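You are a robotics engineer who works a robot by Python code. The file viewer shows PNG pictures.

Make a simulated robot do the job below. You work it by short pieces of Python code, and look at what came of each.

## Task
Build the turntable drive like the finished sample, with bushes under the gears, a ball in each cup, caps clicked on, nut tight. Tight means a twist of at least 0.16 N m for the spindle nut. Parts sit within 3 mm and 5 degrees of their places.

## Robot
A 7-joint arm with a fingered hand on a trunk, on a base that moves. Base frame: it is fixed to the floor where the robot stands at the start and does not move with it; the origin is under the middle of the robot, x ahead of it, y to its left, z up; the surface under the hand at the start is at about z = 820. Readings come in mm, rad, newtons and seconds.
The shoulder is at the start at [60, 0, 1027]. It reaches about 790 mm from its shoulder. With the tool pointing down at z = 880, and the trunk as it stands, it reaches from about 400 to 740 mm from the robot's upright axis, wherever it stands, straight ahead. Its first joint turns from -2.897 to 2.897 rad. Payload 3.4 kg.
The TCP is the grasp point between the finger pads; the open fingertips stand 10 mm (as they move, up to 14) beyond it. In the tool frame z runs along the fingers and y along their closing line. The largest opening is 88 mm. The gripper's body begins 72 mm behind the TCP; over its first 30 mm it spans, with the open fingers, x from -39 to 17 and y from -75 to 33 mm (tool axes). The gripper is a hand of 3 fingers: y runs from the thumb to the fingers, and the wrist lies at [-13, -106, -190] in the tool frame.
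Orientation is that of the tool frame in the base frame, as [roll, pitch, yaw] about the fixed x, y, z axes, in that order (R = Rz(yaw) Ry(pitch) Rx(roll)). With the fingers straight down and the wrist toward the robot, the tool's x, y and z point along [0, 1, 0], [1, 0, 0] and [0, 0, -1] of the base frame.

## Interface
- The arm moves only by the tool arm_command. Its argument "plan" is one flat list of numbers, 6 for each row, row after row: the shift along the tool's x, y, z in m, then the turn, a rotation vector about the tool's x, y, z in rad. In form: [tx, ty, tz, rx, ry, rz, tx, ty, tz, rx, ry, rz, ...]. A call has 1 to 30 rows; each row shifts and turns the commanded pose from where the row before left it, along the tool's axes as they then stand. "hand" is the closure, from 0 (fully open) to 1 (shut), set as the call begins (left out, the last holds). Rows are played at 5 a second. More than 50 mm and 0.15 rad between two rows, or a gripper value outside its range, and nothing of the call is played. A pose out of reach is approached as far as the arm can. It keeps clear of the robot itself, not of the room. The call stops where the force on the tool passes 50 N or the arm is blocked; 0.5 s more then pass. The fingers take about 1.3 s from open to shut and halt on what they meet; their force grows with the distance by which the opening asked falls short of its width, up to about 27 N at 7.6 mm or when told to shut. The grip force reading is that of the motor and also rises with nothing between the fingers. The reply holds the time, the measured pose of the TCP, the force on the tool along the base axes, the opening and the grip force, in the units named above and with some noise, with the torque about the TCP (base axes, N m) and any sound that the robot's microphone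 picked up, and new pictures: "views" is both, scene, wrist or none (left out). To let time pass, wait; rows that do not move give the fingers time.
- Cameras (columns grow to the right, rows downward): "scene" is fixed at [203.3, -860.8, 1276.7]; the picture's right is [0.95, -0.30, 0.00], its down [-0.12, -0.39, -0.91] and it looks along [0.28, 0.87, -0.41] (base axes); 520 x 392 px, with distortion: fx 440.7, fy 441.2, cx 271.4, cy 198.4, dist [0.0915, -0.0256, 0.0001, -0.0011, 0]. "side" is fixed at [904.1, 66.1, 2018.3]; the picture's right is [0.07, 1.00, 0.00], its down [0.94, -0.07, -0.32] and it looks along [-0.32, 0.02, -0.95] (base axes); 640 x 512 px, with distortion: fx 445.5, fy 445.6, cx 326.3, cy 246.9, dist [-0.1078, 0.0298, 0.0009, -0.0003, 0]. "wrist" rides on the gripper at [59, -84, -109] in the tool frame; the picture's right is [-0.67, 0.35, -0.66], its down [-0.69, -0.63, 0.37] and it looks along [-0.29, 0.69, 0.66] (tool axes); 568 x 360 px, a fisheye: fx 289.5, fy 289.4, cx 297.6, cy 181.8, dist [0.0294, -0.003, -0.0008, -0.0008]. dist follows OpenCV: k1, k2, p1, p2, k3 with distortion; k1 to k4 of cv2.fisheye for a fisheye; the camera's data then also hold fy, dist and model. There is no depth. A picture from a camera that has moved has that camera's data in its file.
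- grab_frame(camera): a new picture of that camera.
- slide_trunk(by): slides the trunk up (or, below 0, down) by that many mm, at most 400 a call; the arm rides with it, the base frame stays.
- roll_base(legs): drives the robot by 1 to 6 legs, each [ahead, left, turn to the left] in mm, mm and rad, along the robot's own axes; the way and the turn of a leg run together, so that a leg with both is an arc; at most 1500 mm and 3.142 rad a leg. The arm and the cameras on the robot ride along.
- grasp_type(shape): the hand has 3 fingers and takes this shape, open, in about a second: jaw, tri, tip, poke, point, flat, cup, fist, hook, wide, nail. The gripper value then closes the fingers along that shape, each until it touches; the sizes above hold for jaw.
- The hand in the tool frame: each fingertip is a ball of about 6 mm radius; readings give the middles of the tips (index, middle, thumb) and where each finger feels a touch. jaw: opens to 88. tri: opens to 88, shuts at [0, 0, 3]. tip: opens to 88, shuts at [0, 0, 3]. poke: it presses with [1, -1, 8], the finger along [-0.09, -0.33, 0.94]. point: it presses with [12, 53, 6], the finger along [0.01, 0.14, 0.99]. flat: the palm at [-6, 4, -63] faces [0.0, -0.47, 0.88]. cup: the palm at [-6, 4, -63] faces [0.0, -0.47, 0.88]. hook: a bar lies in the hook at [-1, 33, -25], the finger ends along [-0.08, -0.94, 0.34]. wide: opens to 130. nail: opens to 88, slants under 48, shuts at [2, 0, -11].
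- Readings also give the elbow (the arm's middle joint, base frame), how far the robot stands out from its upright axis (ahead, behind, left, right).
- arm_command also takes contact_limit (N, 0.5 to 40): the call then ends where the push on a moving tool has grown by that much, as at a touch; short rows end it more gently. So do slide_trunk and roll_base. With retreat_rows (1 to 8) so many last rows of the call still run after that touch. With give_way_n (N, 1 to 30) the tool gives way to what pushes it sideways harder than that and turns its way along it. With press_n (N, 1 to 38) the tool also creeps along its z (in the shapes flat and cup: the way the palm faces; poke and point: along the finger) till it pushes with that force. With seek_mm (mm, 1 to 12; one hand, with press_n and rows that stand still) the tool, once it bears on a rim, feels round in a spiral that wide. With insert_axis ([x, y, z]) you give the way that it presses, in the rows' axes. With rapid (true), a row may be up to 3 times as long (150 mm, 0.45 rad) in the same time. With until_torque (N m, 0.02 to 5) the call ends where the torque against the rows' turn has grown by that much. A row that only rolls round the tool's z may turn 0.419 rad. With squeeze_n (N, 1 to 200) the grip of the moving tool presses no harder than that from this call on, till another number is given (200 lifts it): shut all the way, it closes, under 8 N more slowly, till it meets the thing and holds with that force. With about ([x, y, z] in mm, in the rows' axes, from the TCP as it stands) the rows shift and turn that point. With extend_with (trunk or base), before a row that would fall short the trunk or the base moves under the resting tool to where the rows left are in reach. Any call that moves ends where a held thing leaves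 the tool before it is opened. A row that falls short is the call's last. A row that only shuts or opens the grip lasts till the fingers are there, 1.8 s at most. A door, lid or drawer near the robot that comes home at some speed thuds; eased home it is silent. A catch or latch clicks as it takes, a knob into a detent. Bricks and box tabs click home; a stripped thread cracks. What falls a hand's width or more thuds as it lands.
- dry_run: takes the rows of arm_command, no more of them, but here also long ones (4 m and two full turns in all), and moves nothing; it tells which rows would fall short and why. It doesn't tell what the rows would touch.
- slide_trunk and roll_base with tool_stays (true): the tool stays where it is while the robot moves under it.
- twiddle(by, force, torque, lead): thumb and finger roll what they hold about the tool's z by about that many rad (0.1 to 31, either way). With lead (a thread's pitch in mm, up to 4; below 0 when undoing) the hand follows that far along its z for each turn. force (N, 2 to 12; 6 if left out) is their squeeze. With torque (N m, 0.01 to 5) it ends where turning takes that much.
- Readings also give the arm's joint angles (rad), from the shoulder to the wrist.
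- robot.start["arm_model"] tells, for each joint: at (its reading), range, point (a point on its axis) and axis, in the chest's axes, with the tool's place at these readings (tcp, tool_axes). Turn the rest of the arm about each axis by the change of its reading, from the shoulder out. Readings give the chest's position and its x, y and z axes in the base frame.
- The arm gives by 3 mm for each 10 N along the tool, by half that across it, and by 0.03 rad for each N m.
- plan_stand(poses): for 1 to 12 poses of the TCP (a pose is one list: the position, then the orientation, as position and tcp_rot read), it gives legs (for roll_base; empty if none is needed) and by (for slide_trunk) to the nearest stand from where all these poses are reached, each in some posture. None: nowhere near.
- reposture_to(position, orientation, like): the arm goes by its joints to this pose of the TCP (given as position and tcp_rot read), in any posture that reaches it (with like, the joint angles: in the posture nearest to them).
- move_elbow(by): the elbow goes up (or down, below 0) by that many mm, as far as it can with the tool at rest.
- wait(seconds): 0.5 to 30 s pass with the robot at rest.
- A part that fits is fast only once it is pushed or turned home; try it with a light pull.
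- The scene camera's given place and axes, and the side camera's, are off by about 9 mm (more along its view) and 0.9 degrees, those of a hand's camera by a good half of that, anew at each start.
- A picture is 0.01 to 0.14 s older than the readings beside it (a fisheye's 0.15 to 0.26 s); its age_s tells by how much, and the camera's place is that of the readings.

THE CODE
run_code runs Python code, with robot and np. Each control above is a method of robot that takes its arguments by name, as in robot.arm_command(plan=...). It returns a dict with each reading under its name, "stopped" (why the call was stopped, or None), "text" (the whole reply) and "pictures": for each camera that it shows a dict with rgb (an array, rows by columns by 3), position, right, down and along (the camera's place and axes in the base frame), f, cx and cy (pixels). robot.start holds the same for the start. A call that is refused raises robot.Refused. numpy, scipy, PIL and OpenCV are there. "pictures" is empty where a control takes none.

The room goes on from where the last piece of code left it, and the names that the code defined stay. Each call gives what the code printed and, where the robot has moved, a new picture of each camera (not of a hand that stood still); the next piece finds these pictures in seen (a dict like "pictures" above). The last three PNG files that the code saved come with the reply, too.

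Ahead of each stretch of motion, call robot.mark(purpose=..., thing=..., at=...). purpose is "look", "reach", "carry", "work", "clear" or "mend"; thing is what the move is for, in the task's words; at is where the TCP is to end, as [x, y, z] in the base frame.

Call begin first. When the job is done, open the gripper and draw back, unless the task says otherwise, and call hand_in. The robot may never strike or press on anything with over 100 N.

Request:
begin()

```text
The code runs in /workdir/runs/start0.
t: 0.0
position: [397.7, -189.2, 1150.0]
tcp_rot: [-3.14, -0.001, 1.57]
wrist_force: [0.4, -1.1, 0.2]
torque: [0.0, -0.03, 0.0]
finger_gap: 87.7
grip_force: 0.2
shape: jaw
fingertips: [[5.4, 48.6, 1.6], [-9.0, 50.1, 2.2], [-0.9, -49.7, 0.8]]
joint angles: [0.565, -0.134, -0.136, 1.653, 0.424, 1.14, -0.789]
elbow: [55.3, -2.8, 1290.3]
trunk travel left (down, up): [-500.0, 90.0]
robot x, y, heading: [2.6, -0.9, -0.004]
stands out: [461.0, 245.0, 239.0, 252.0]
chest position: [-1.0, -0.2, 1026.9]
chest axes: [[1.0, 0.0, 0.0006], [0.0, 1.0, -0.0003], [-0.0006, 0.0003, 1.0]]
at 0 s; pictures: scene, wrist, side
```

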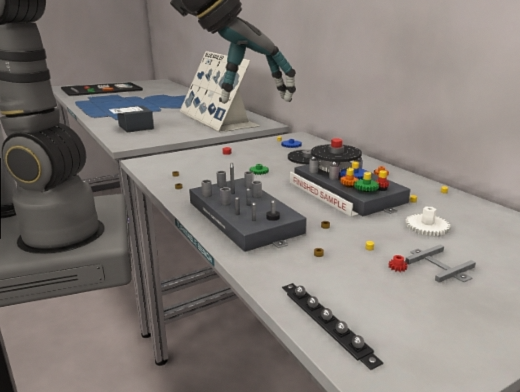

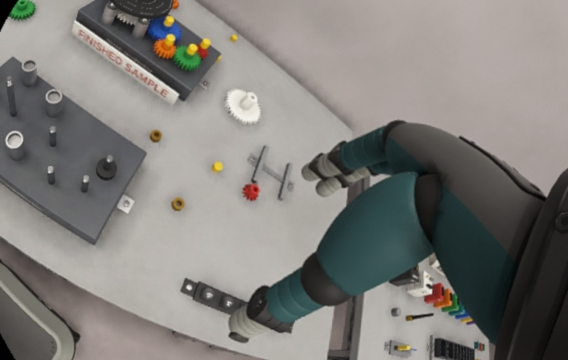

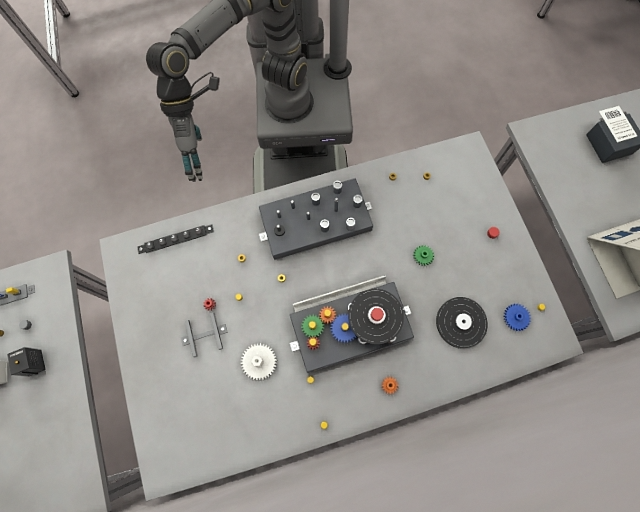

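```python
import cv2, numpy as np, json
from PIL import Image
st=robot.start
print(st.keys())
for k,v in st['pictures'].items():
    print(k,{a:(b if a!='rgb' else b.shape) for a,b in v.items()})
print(st['arm_model'])
def up(img,box=None,s=4,name='a.png'):
    if box: img=img[box[1]:box[3],box[0]:box[2]]
    im=cv2.resize(img,None,fx=s,fy=s,interpolation=cv2.INTER_CUBIC)
    Image.fromarray(im).save(name)
P=st['pictures']
up(P['side']['rgb'],(90,120,590,500),3,'a.png')
up(P['scene']['rgb'],(150,120,500,380),4,'b.png')
up(P['wrist']['rgb'],(0,0,360,360),3.5,'c.png')
```

```text
dict_keys(['stopped', 'text', 't', 'position', 'tcp_rot', 'wrist_force', 'torque', 'finger_gap', 'grip_force', 'shape', 'fingertips', 'joint angles', 'elbow', 'trunk travel left (down, up)', 'robot x, y, heading', 'stands out', 'chest position', 'chest axes', 'pictures', 'arm_model'])
scene {'position': array([ 203.3, -860.8, 1276.7]), 'right': array([ 0.9524, -0.3049,  0.    ]), 'down': array([-0.1236, -0.3859, -0.9142]), 'along': array([ 0.2788,  0.8707, -0.4052]), 'f': 440.7, 'cx': 271.4, 'cy': 198.4, 'fy': 441.2, 'dist': array([ 0.0915, -0.0256,  0.0001, -0.0011,  0.    ]), 'model': 'radial', 'age_s': 0.027, 'rgb': (392, 520, 3)}
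wrist {'position': array([ 311.6, -132. , 1258.5]), 'right': array([ 0.3494, -0.6691,  0.6559]), 'down': array([-0.6289, -0.6864, -0.3652]), 'along': array([ 0.6946, -0.2849, -0.6606]), 'f': 289.5, 'cx': 297.6, 'cy': 181.8, 'fy': 289.4, 'dist': array([ 0.0294, -0.003 , -0.0008, -0.0008]), 'model': 'fisheye', 'age_s': 0.185, 'rgb': (360, 568, 3)}
side {'position': array([ 904.1,   66.1, 2018.3]), 'right': array([0.0705, 0.9975, 0.    ]), 'down': array([ 0.9441, -0.0667, -0.3227]), 'along': array([-0.3219,  0.0227, -0.9465]), 'f': 445.5, 'cx': 326.3, 'cy': 246.9, 'fy': 445.6, 'dist': array([-0.1078,  0.0298,  0.0009, -0.0003,  0.    ]), 'model': 'radial', 'age_s': 0.049, 'rgb': (512, 640, 3)}
{'at': [0.56584, -0.13369, -0.13596, 1.65195, 0.42377, 1.13935, -0.78871], 'range': [[-2.86234, 2.86234], [-1.46608, 2.05949], [-2.56563, 2.56563], [0.03491, 2.56563], [-2.86234, 2.86234], [-2.00713, 2.00713], [-3.00197, 3.00197]], 'point': [[60.5, -0.3, -153.2], [60.6, -0.3, 0.3], [51.9, 5.3, 77.7], [57.4, -3.7, 262.9], [131.5, -67.1, 302.1], [292.7, -203.3, 312.8], [334.7, -203.2, 256.9]], 'axis': [[-0.0006, 0.0003, -1.0], [0.5361, 0.8442, -0.0001], [-0.1119, 0.0712, 0.9912], [0.6445, 0.7644, 0.0179], [0.7629, -0.6445, 0.0506], [0.5669, 0.7046, 0.4269], [0.6013, 0.0003, -0.799]], 'slides': [False, False, False, False, False, False, False], 'tcp': [398.4, -190.5, 122.9], 'tool_axes': [[0.0, 1.0, 0.0004], [1.0, 0.0, -0.0007], [-0.0007, 0.0004, -1.0]]}
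at 0 s; pictures: a.png, b.png, c.png
```

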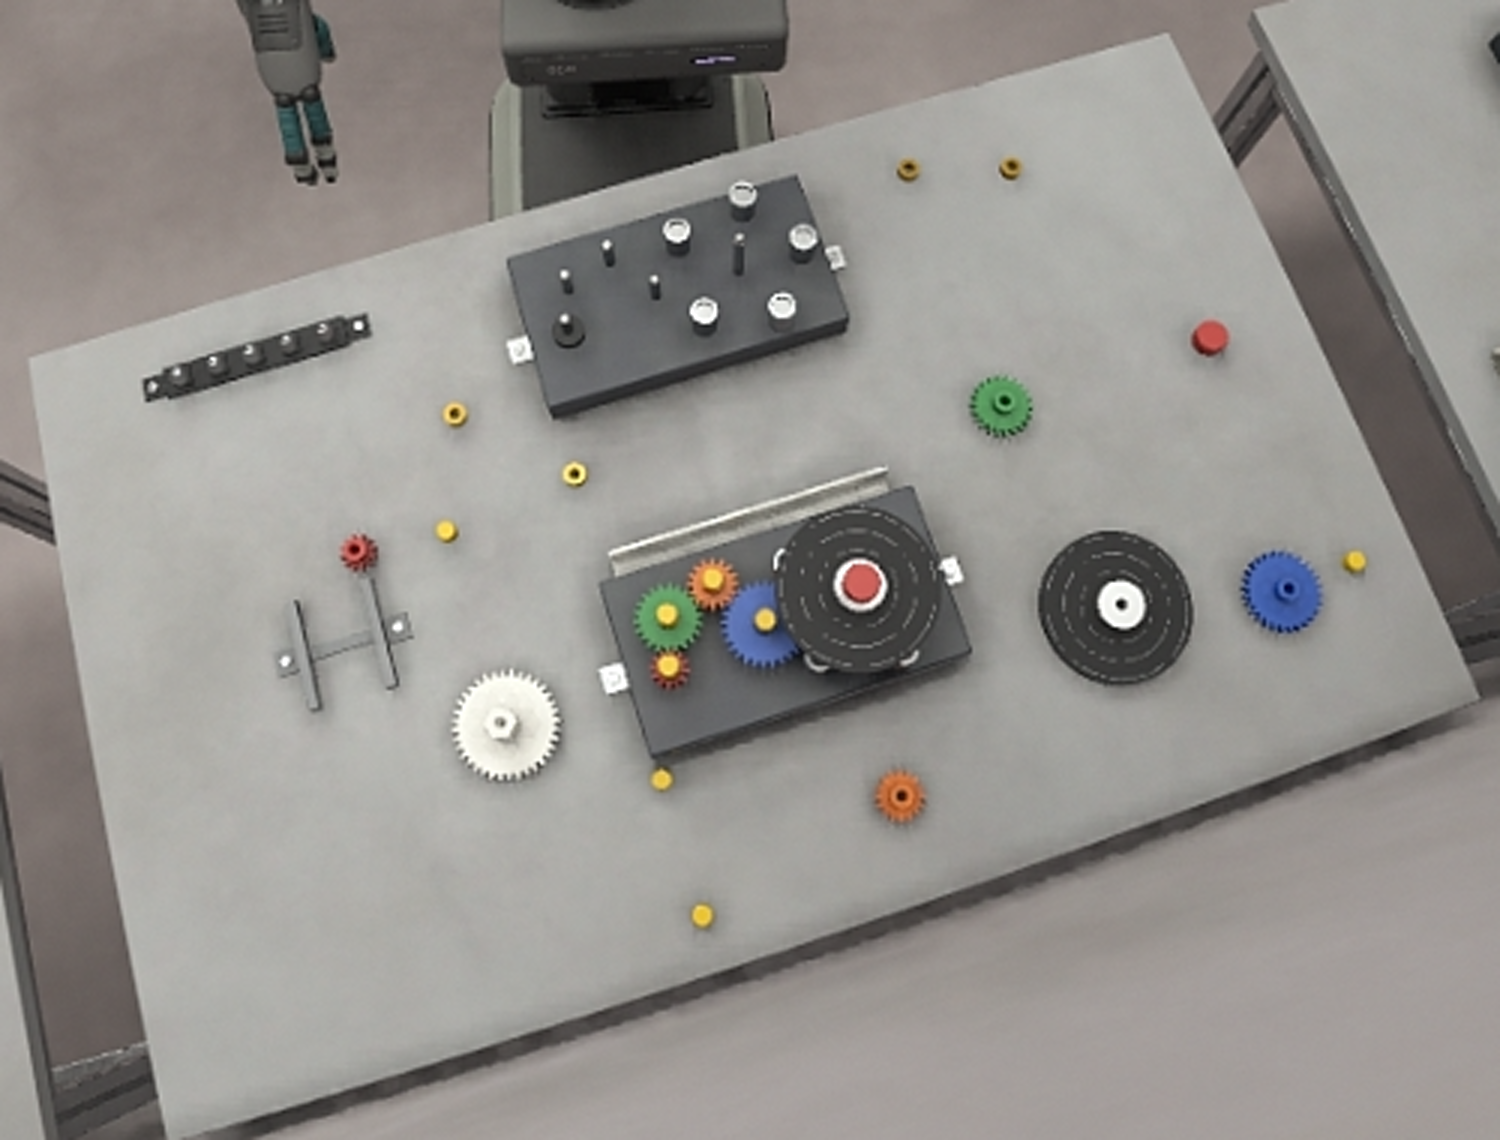

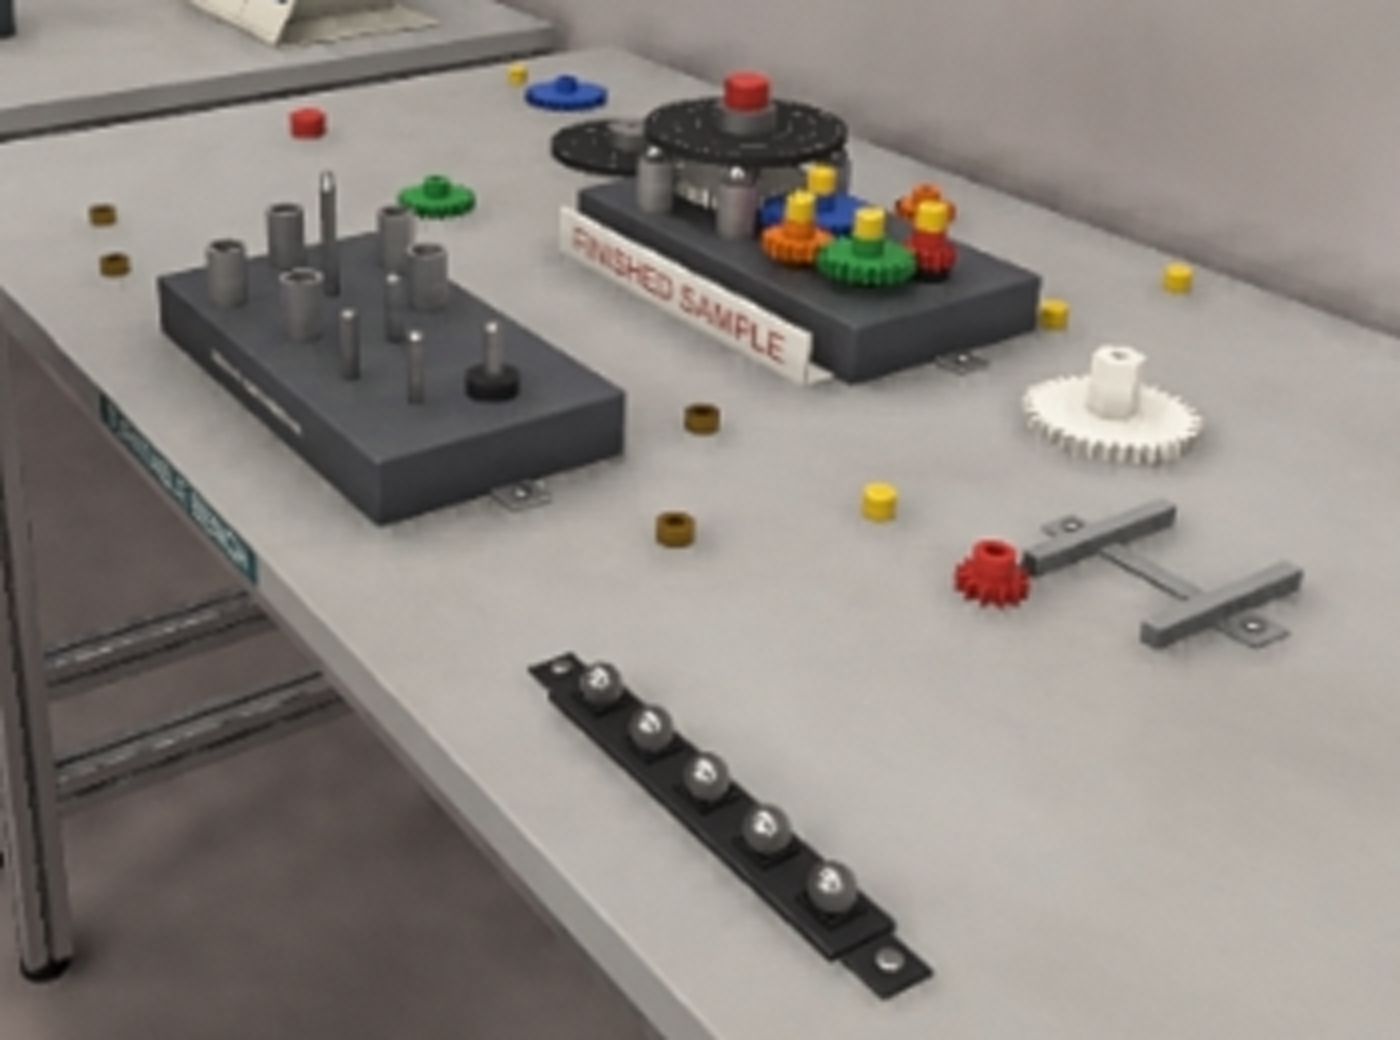

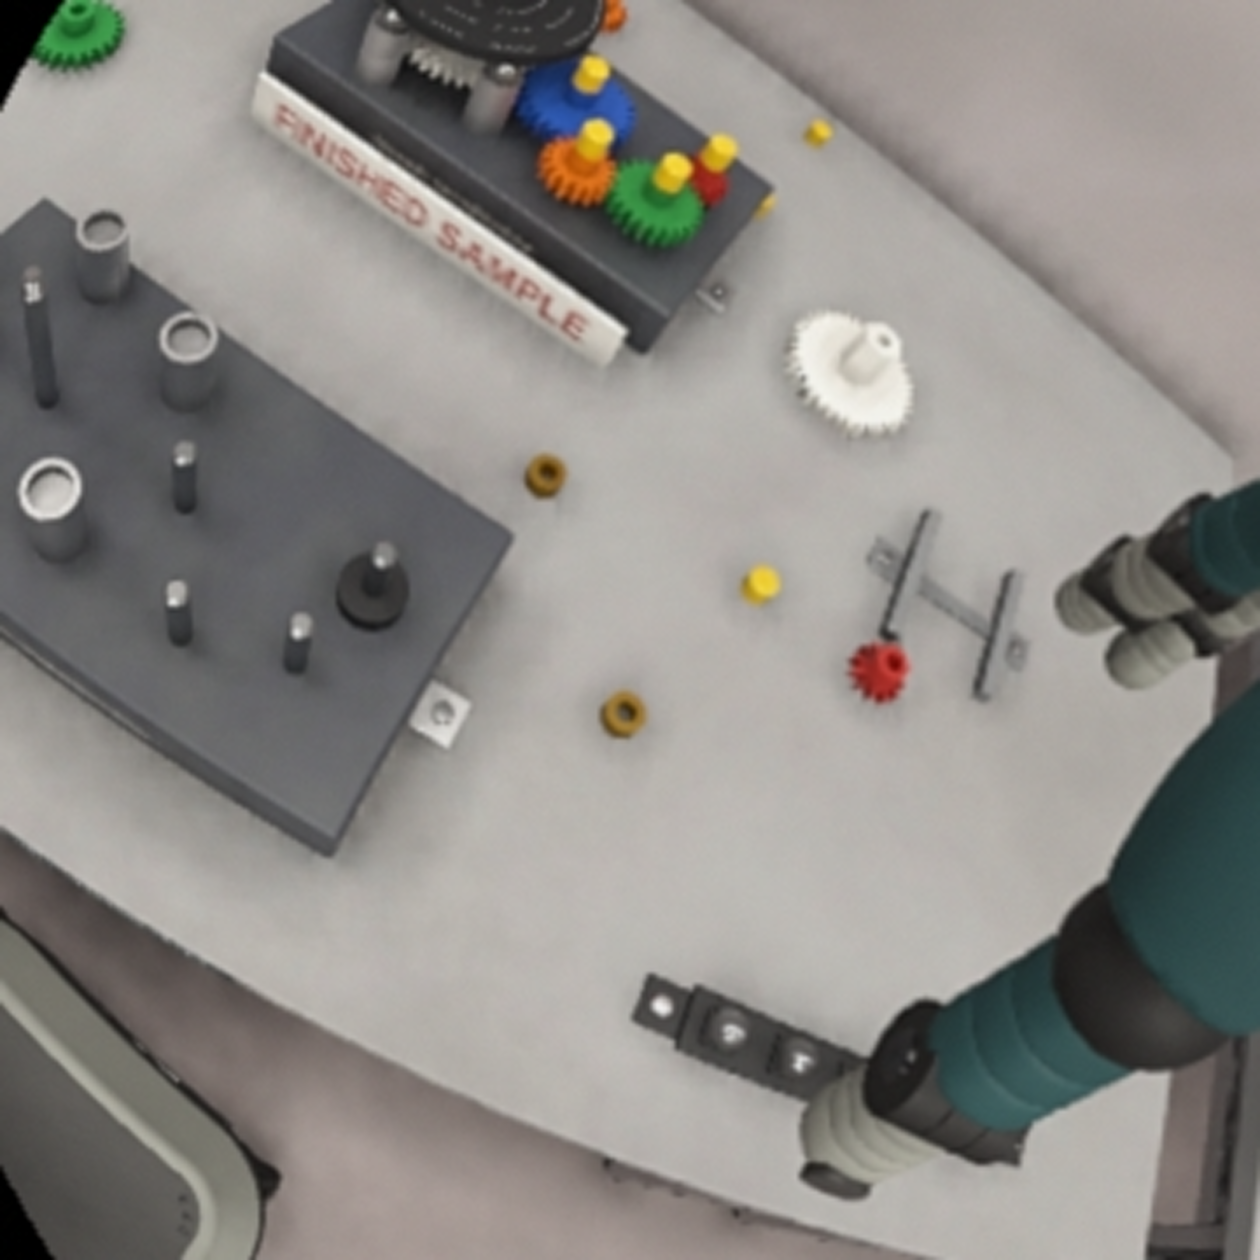

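```python
import time
def avg(cam,n=8):
    L=[]
    for i in range(n):
        r=robot.grab_frame(camera=cam)
        p=r['pictures'][cam]
        L.append(p['rgb'].astype(float))
    q=dict(p); q['rgb']=np.clip(np.mean(L,0),0,255).astype(np.uint8); q['f32']=np.mean(L,0)
    return q
t0=time.time()
A0={c:avg(c,10) for c in ['scene','side','wrist']}
print(time.time()-t0)
r=robot.grab_frame(camera='side'); print(r['text'])
def up(img,box=None,s=4,name='a.png',grid=0,gamma=1.0):
    x0,y0=0,0
    if box: img=img[box[1]:box[3],box[0]:box[2]]; x0,y0=box[0],box[1]
    if gamma!=1: img=(255*(img/255.)**gamma)
    im=cv2.resize(img.astype(np.float32),None,fx=s,fy=s,interpolation=cv2.INTER_LANCZOS4)
    im=np.ascontiguousarray(np.clip(im,0,255).astype(np.uint8))
    if grid:
        for x in range((x0//grid+1)*grid,x0+img.shape[1],grid):
            X=int((x-x0+0.5)*s); cv2.line(im,(X,0),(X,12),(255,255,0),1); cv2.putText(im,str(x),(X+2,24),0,0.45,(255,255,0),1)
        for y in range((y0//grid+1)*grid,y0+img.shape[0],grid):
            Y=int((y-y0+0.5)*s); cv2.line(im,(0,Y),(12,Y),(255,255,0),1); cv2.putText(im,str(y),(14,Y+4),0,0.45,(255,255,0),1)
    Image.fromarray(im).save(name)
    return im
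up(A0['scene']['f32'],(280,125,420,225),10,'a.png',10,0.8)
up(A0['scene']['f32'],(180,150,320,260),10,'b.png',10,0.8)
up(A0['wrist']['f32'],(60,0,240,120),8,'c.png',10,0.8)
```

```text
15.768774509429932
taken
at 0 s; pictures: a.png, b.png, c.png
```

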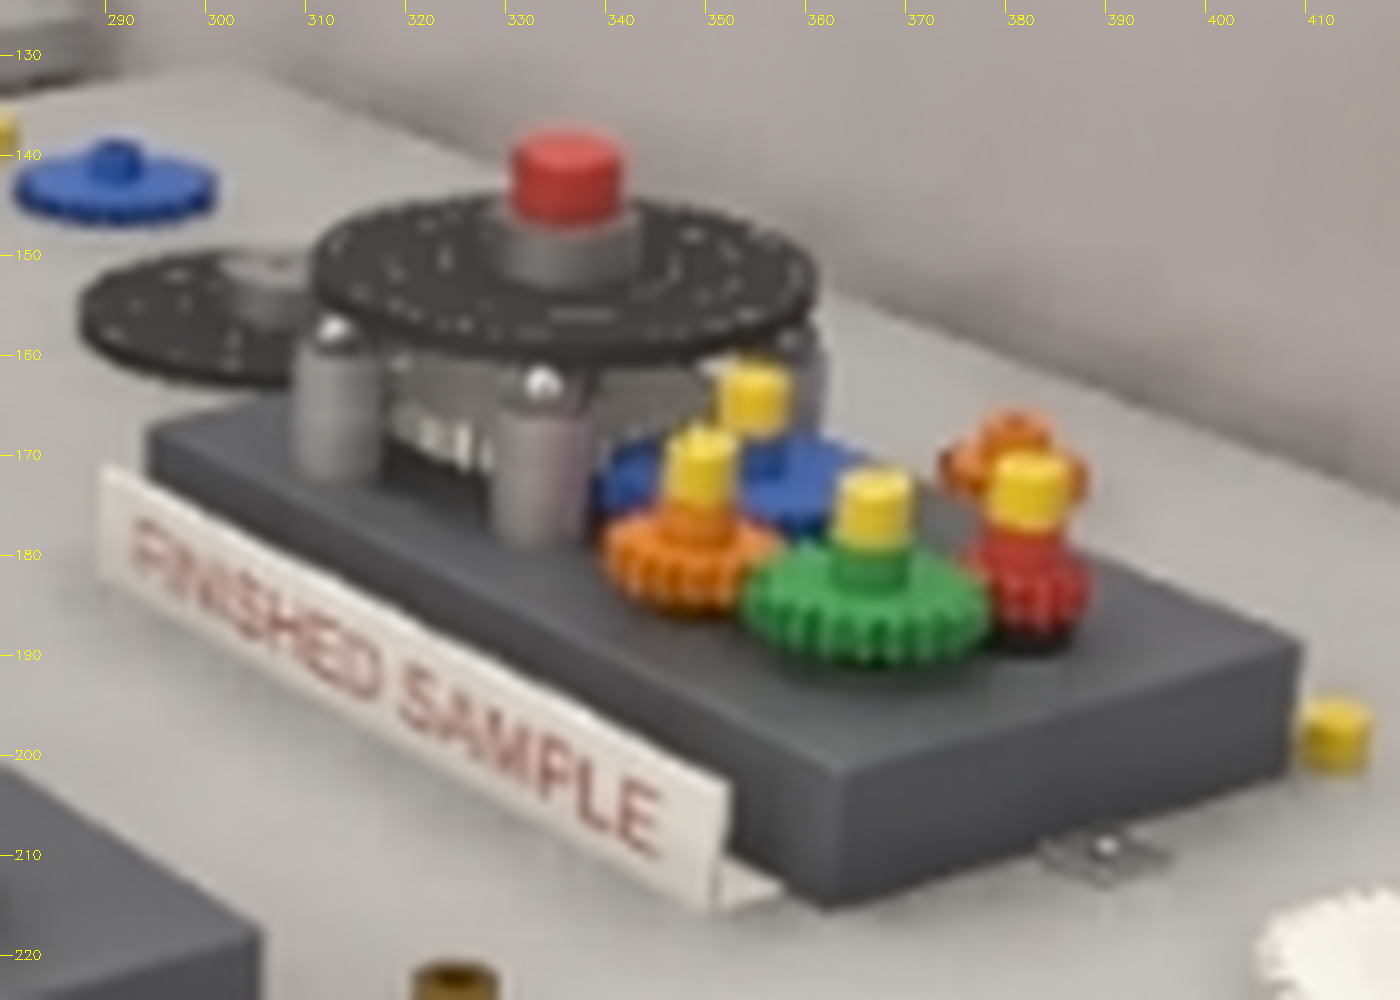

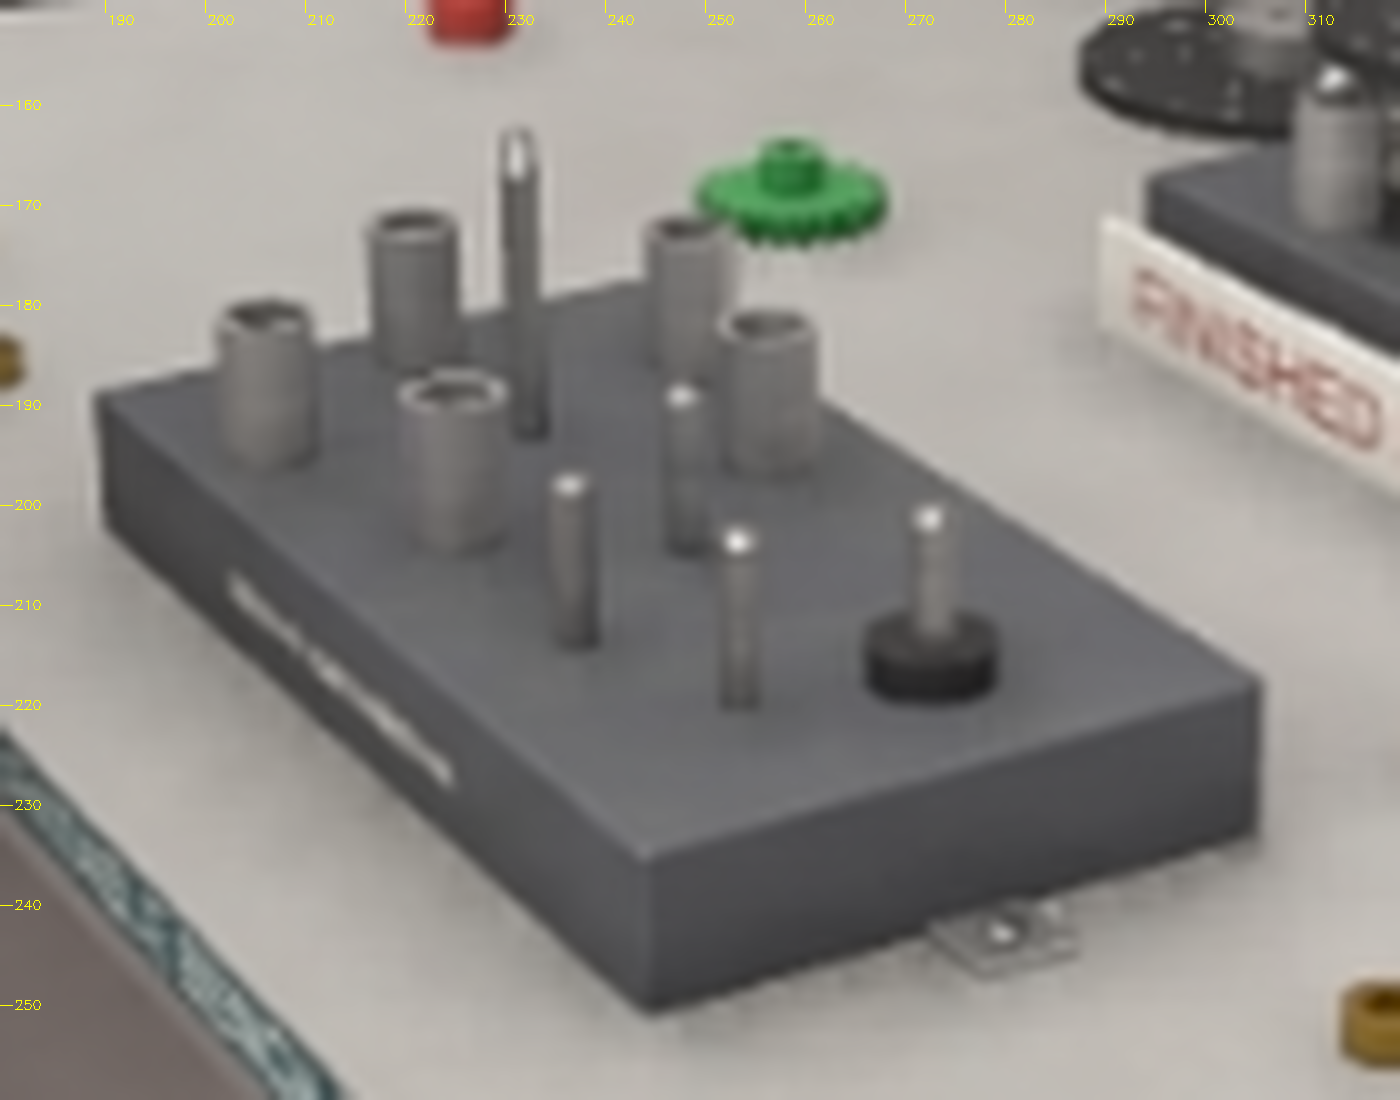

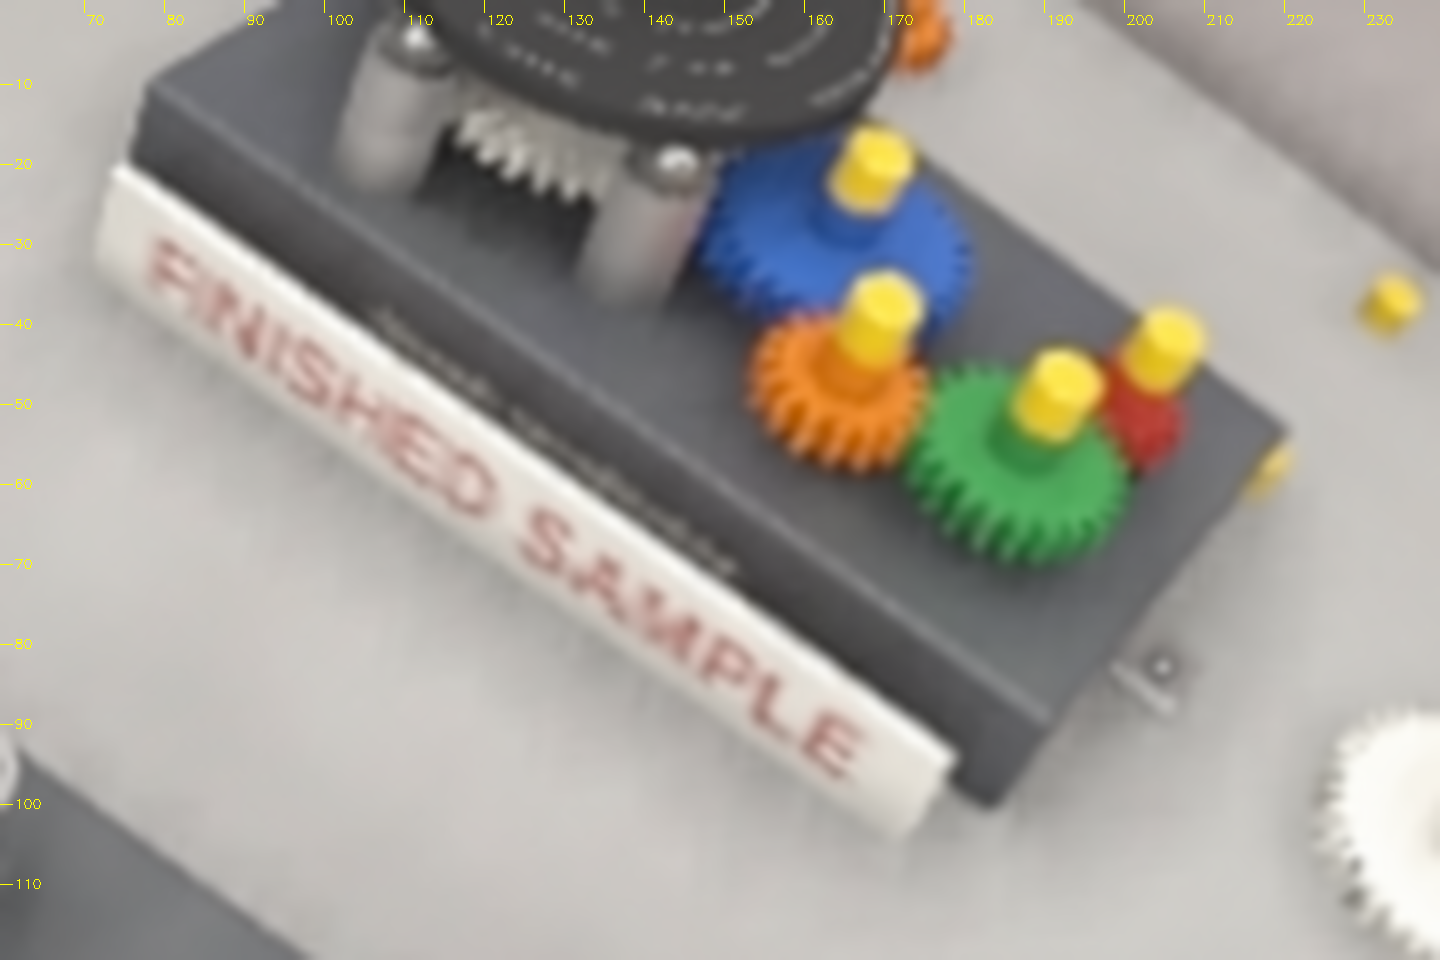

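```python
up(A0['side']['f32'],(250,165,390,305),10,'a.png',10,0.8)
up(A0['side']['f32'],(280,270,420,400),10,'b.png',10,0.8)
up(A0['wrist']['f32'],(0,40,200,260),6,'c.png',10,0.8)
```

```text
at 0 s; pictures: a.png, b.png, c.png
```

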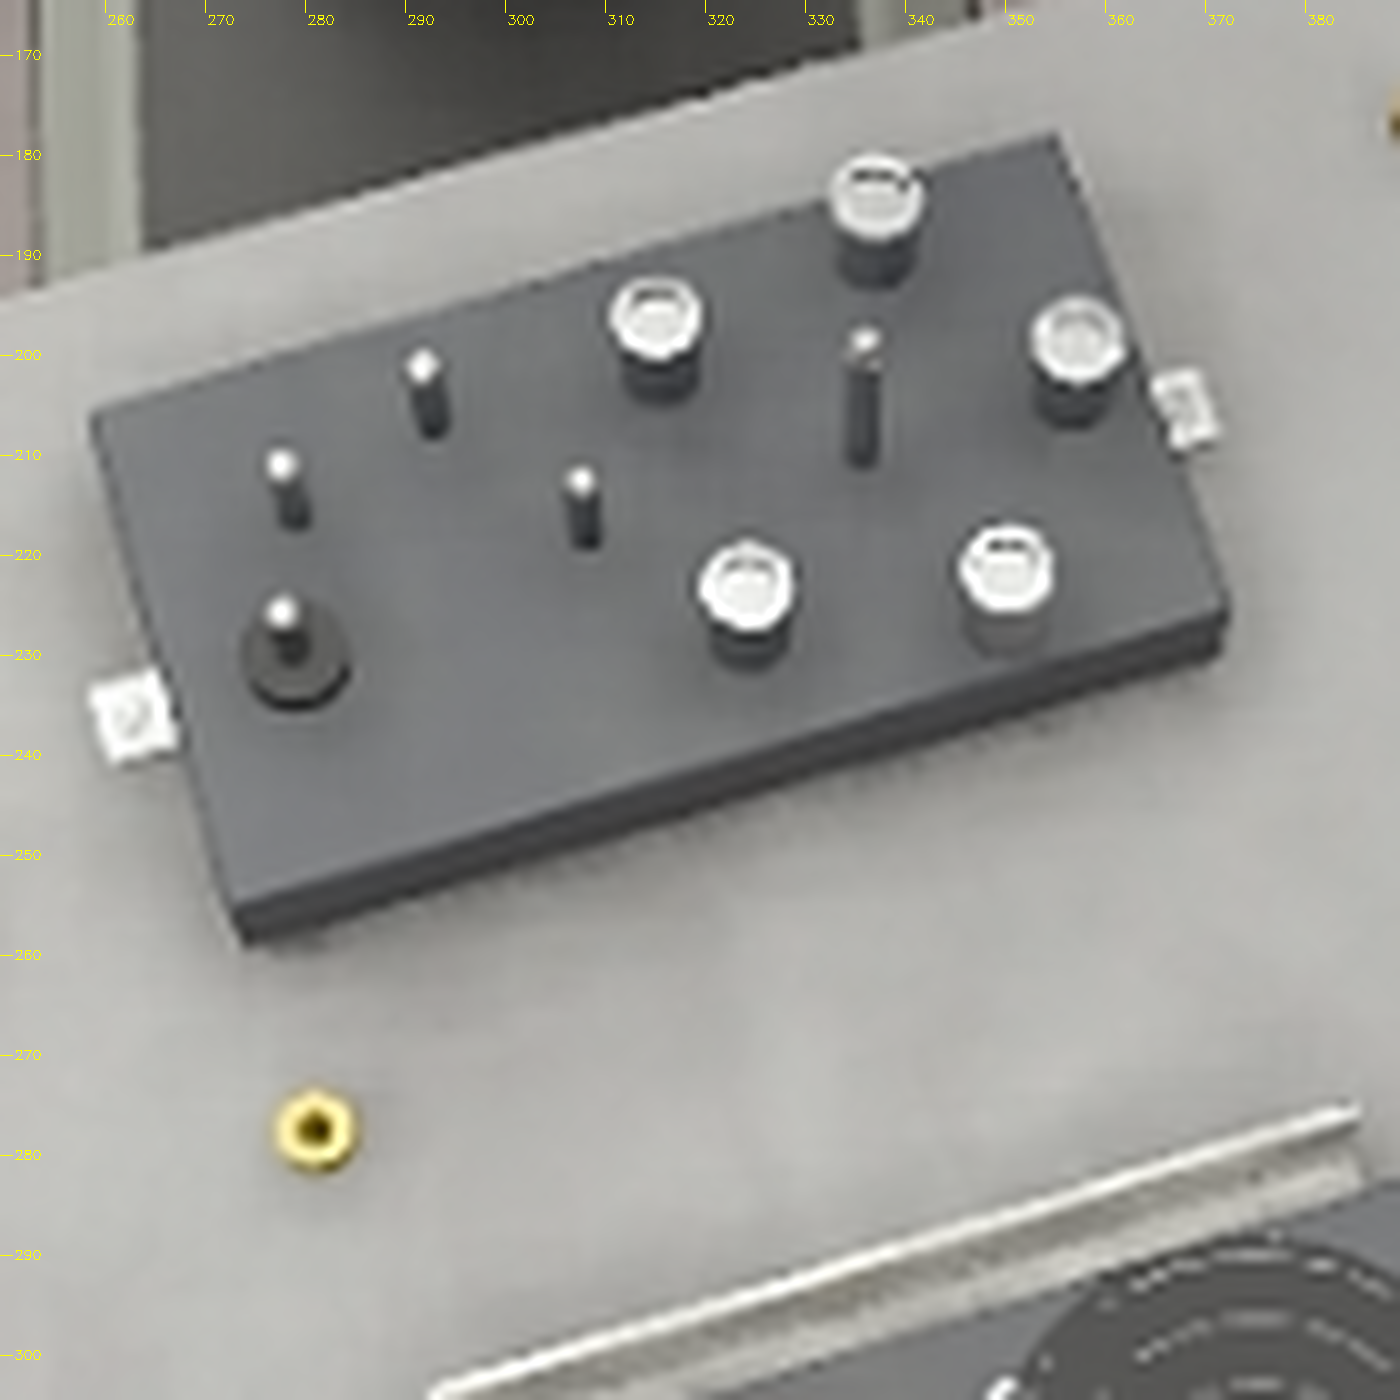

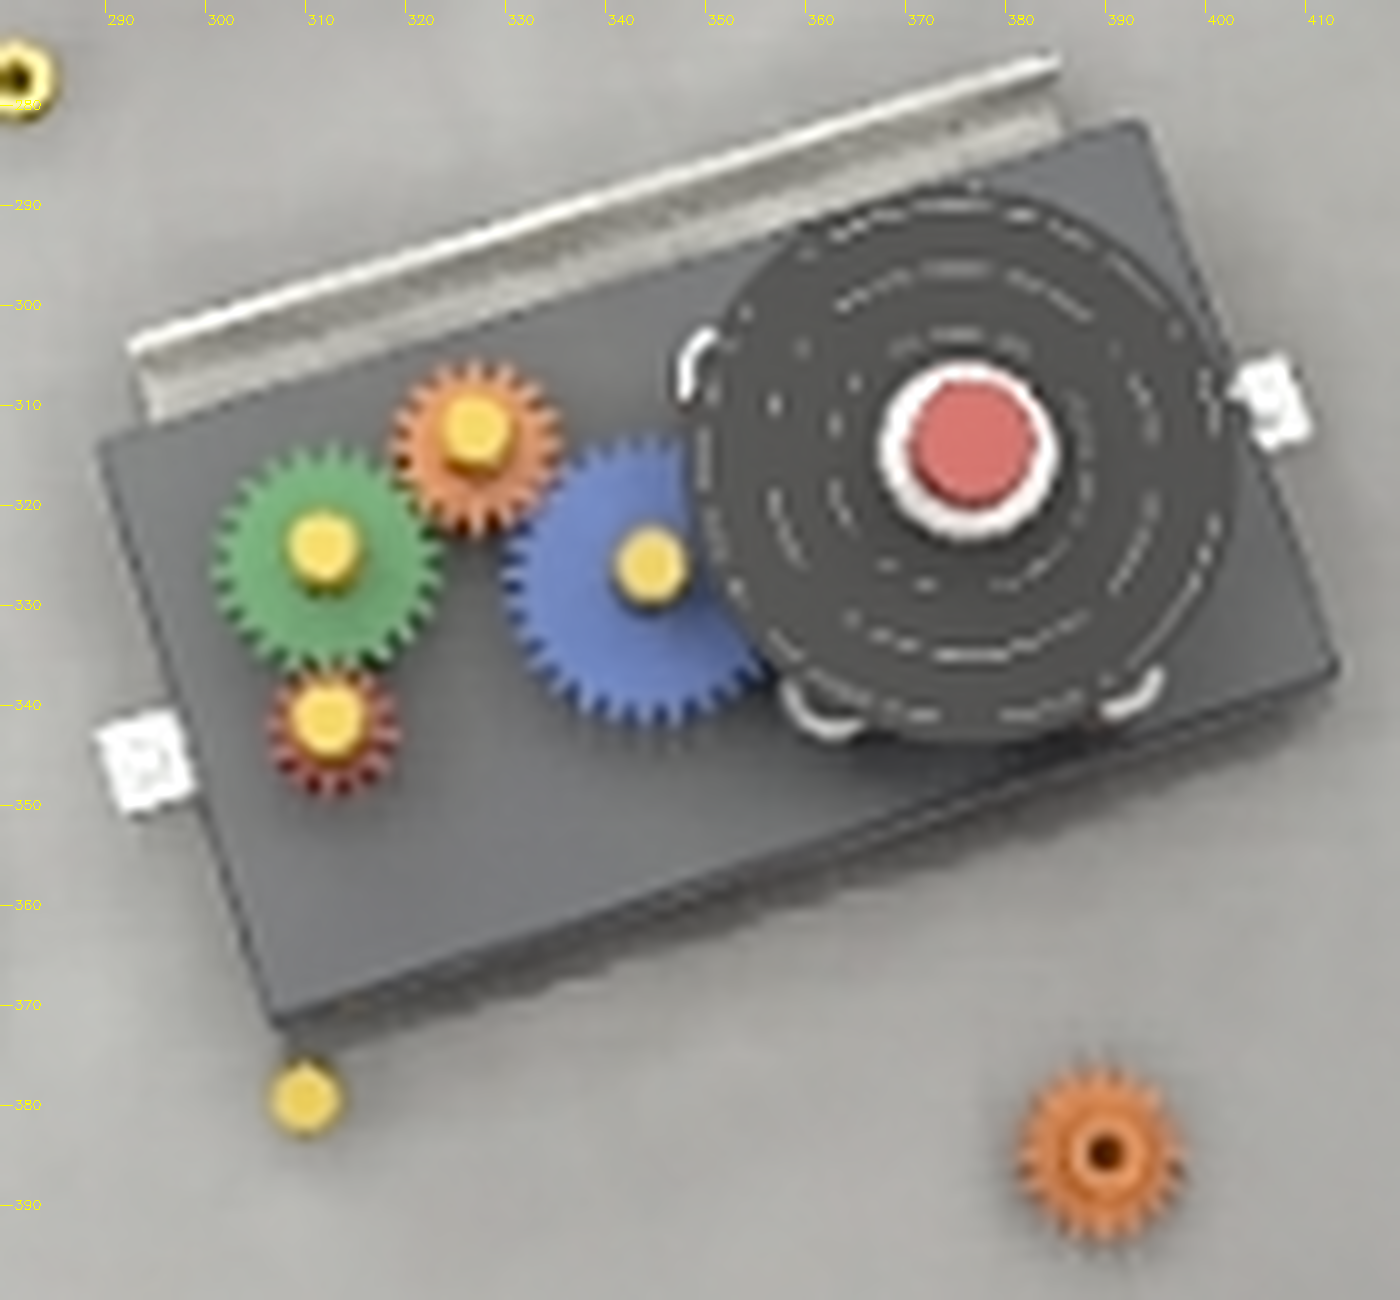

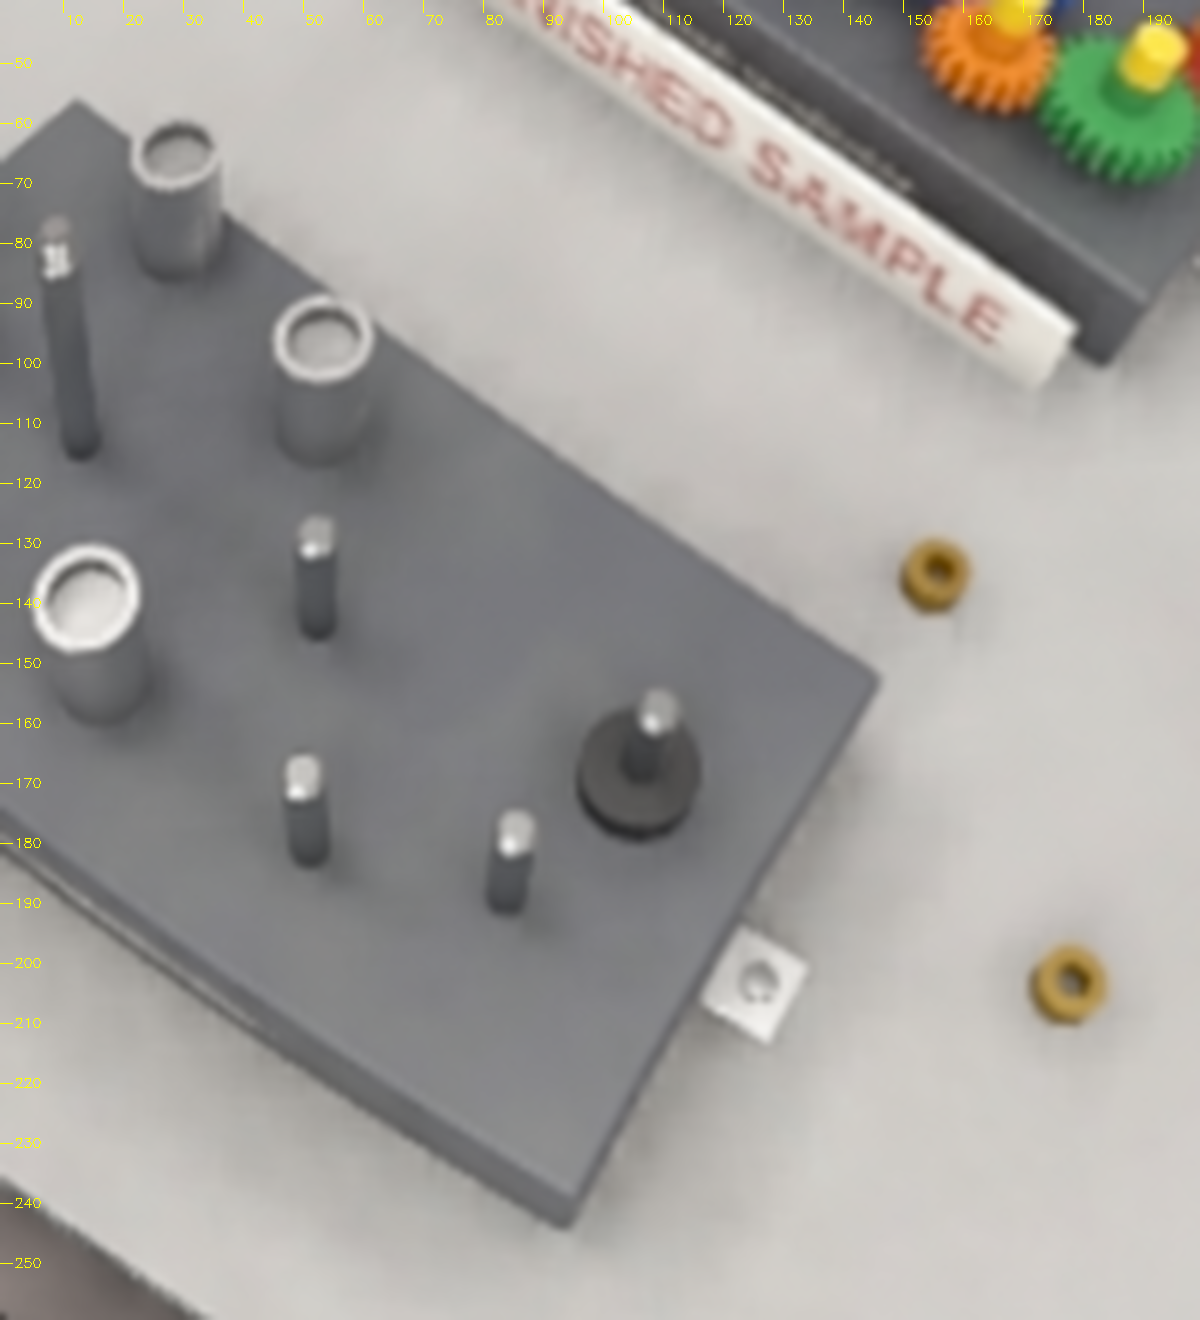

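```python
up(A0['side']['f32'],(130,215,290,395),8,'a.png',10,0.9)
up(A0['side']['f32'],(380,160,560,360),7,'b.png',10,0.9)
up(A0['scene']['f32'],(300,195,480,295),8,'c.png',10,1.0)
```

```text
at 0 s; pictures: a.png, b.png, c.png
```

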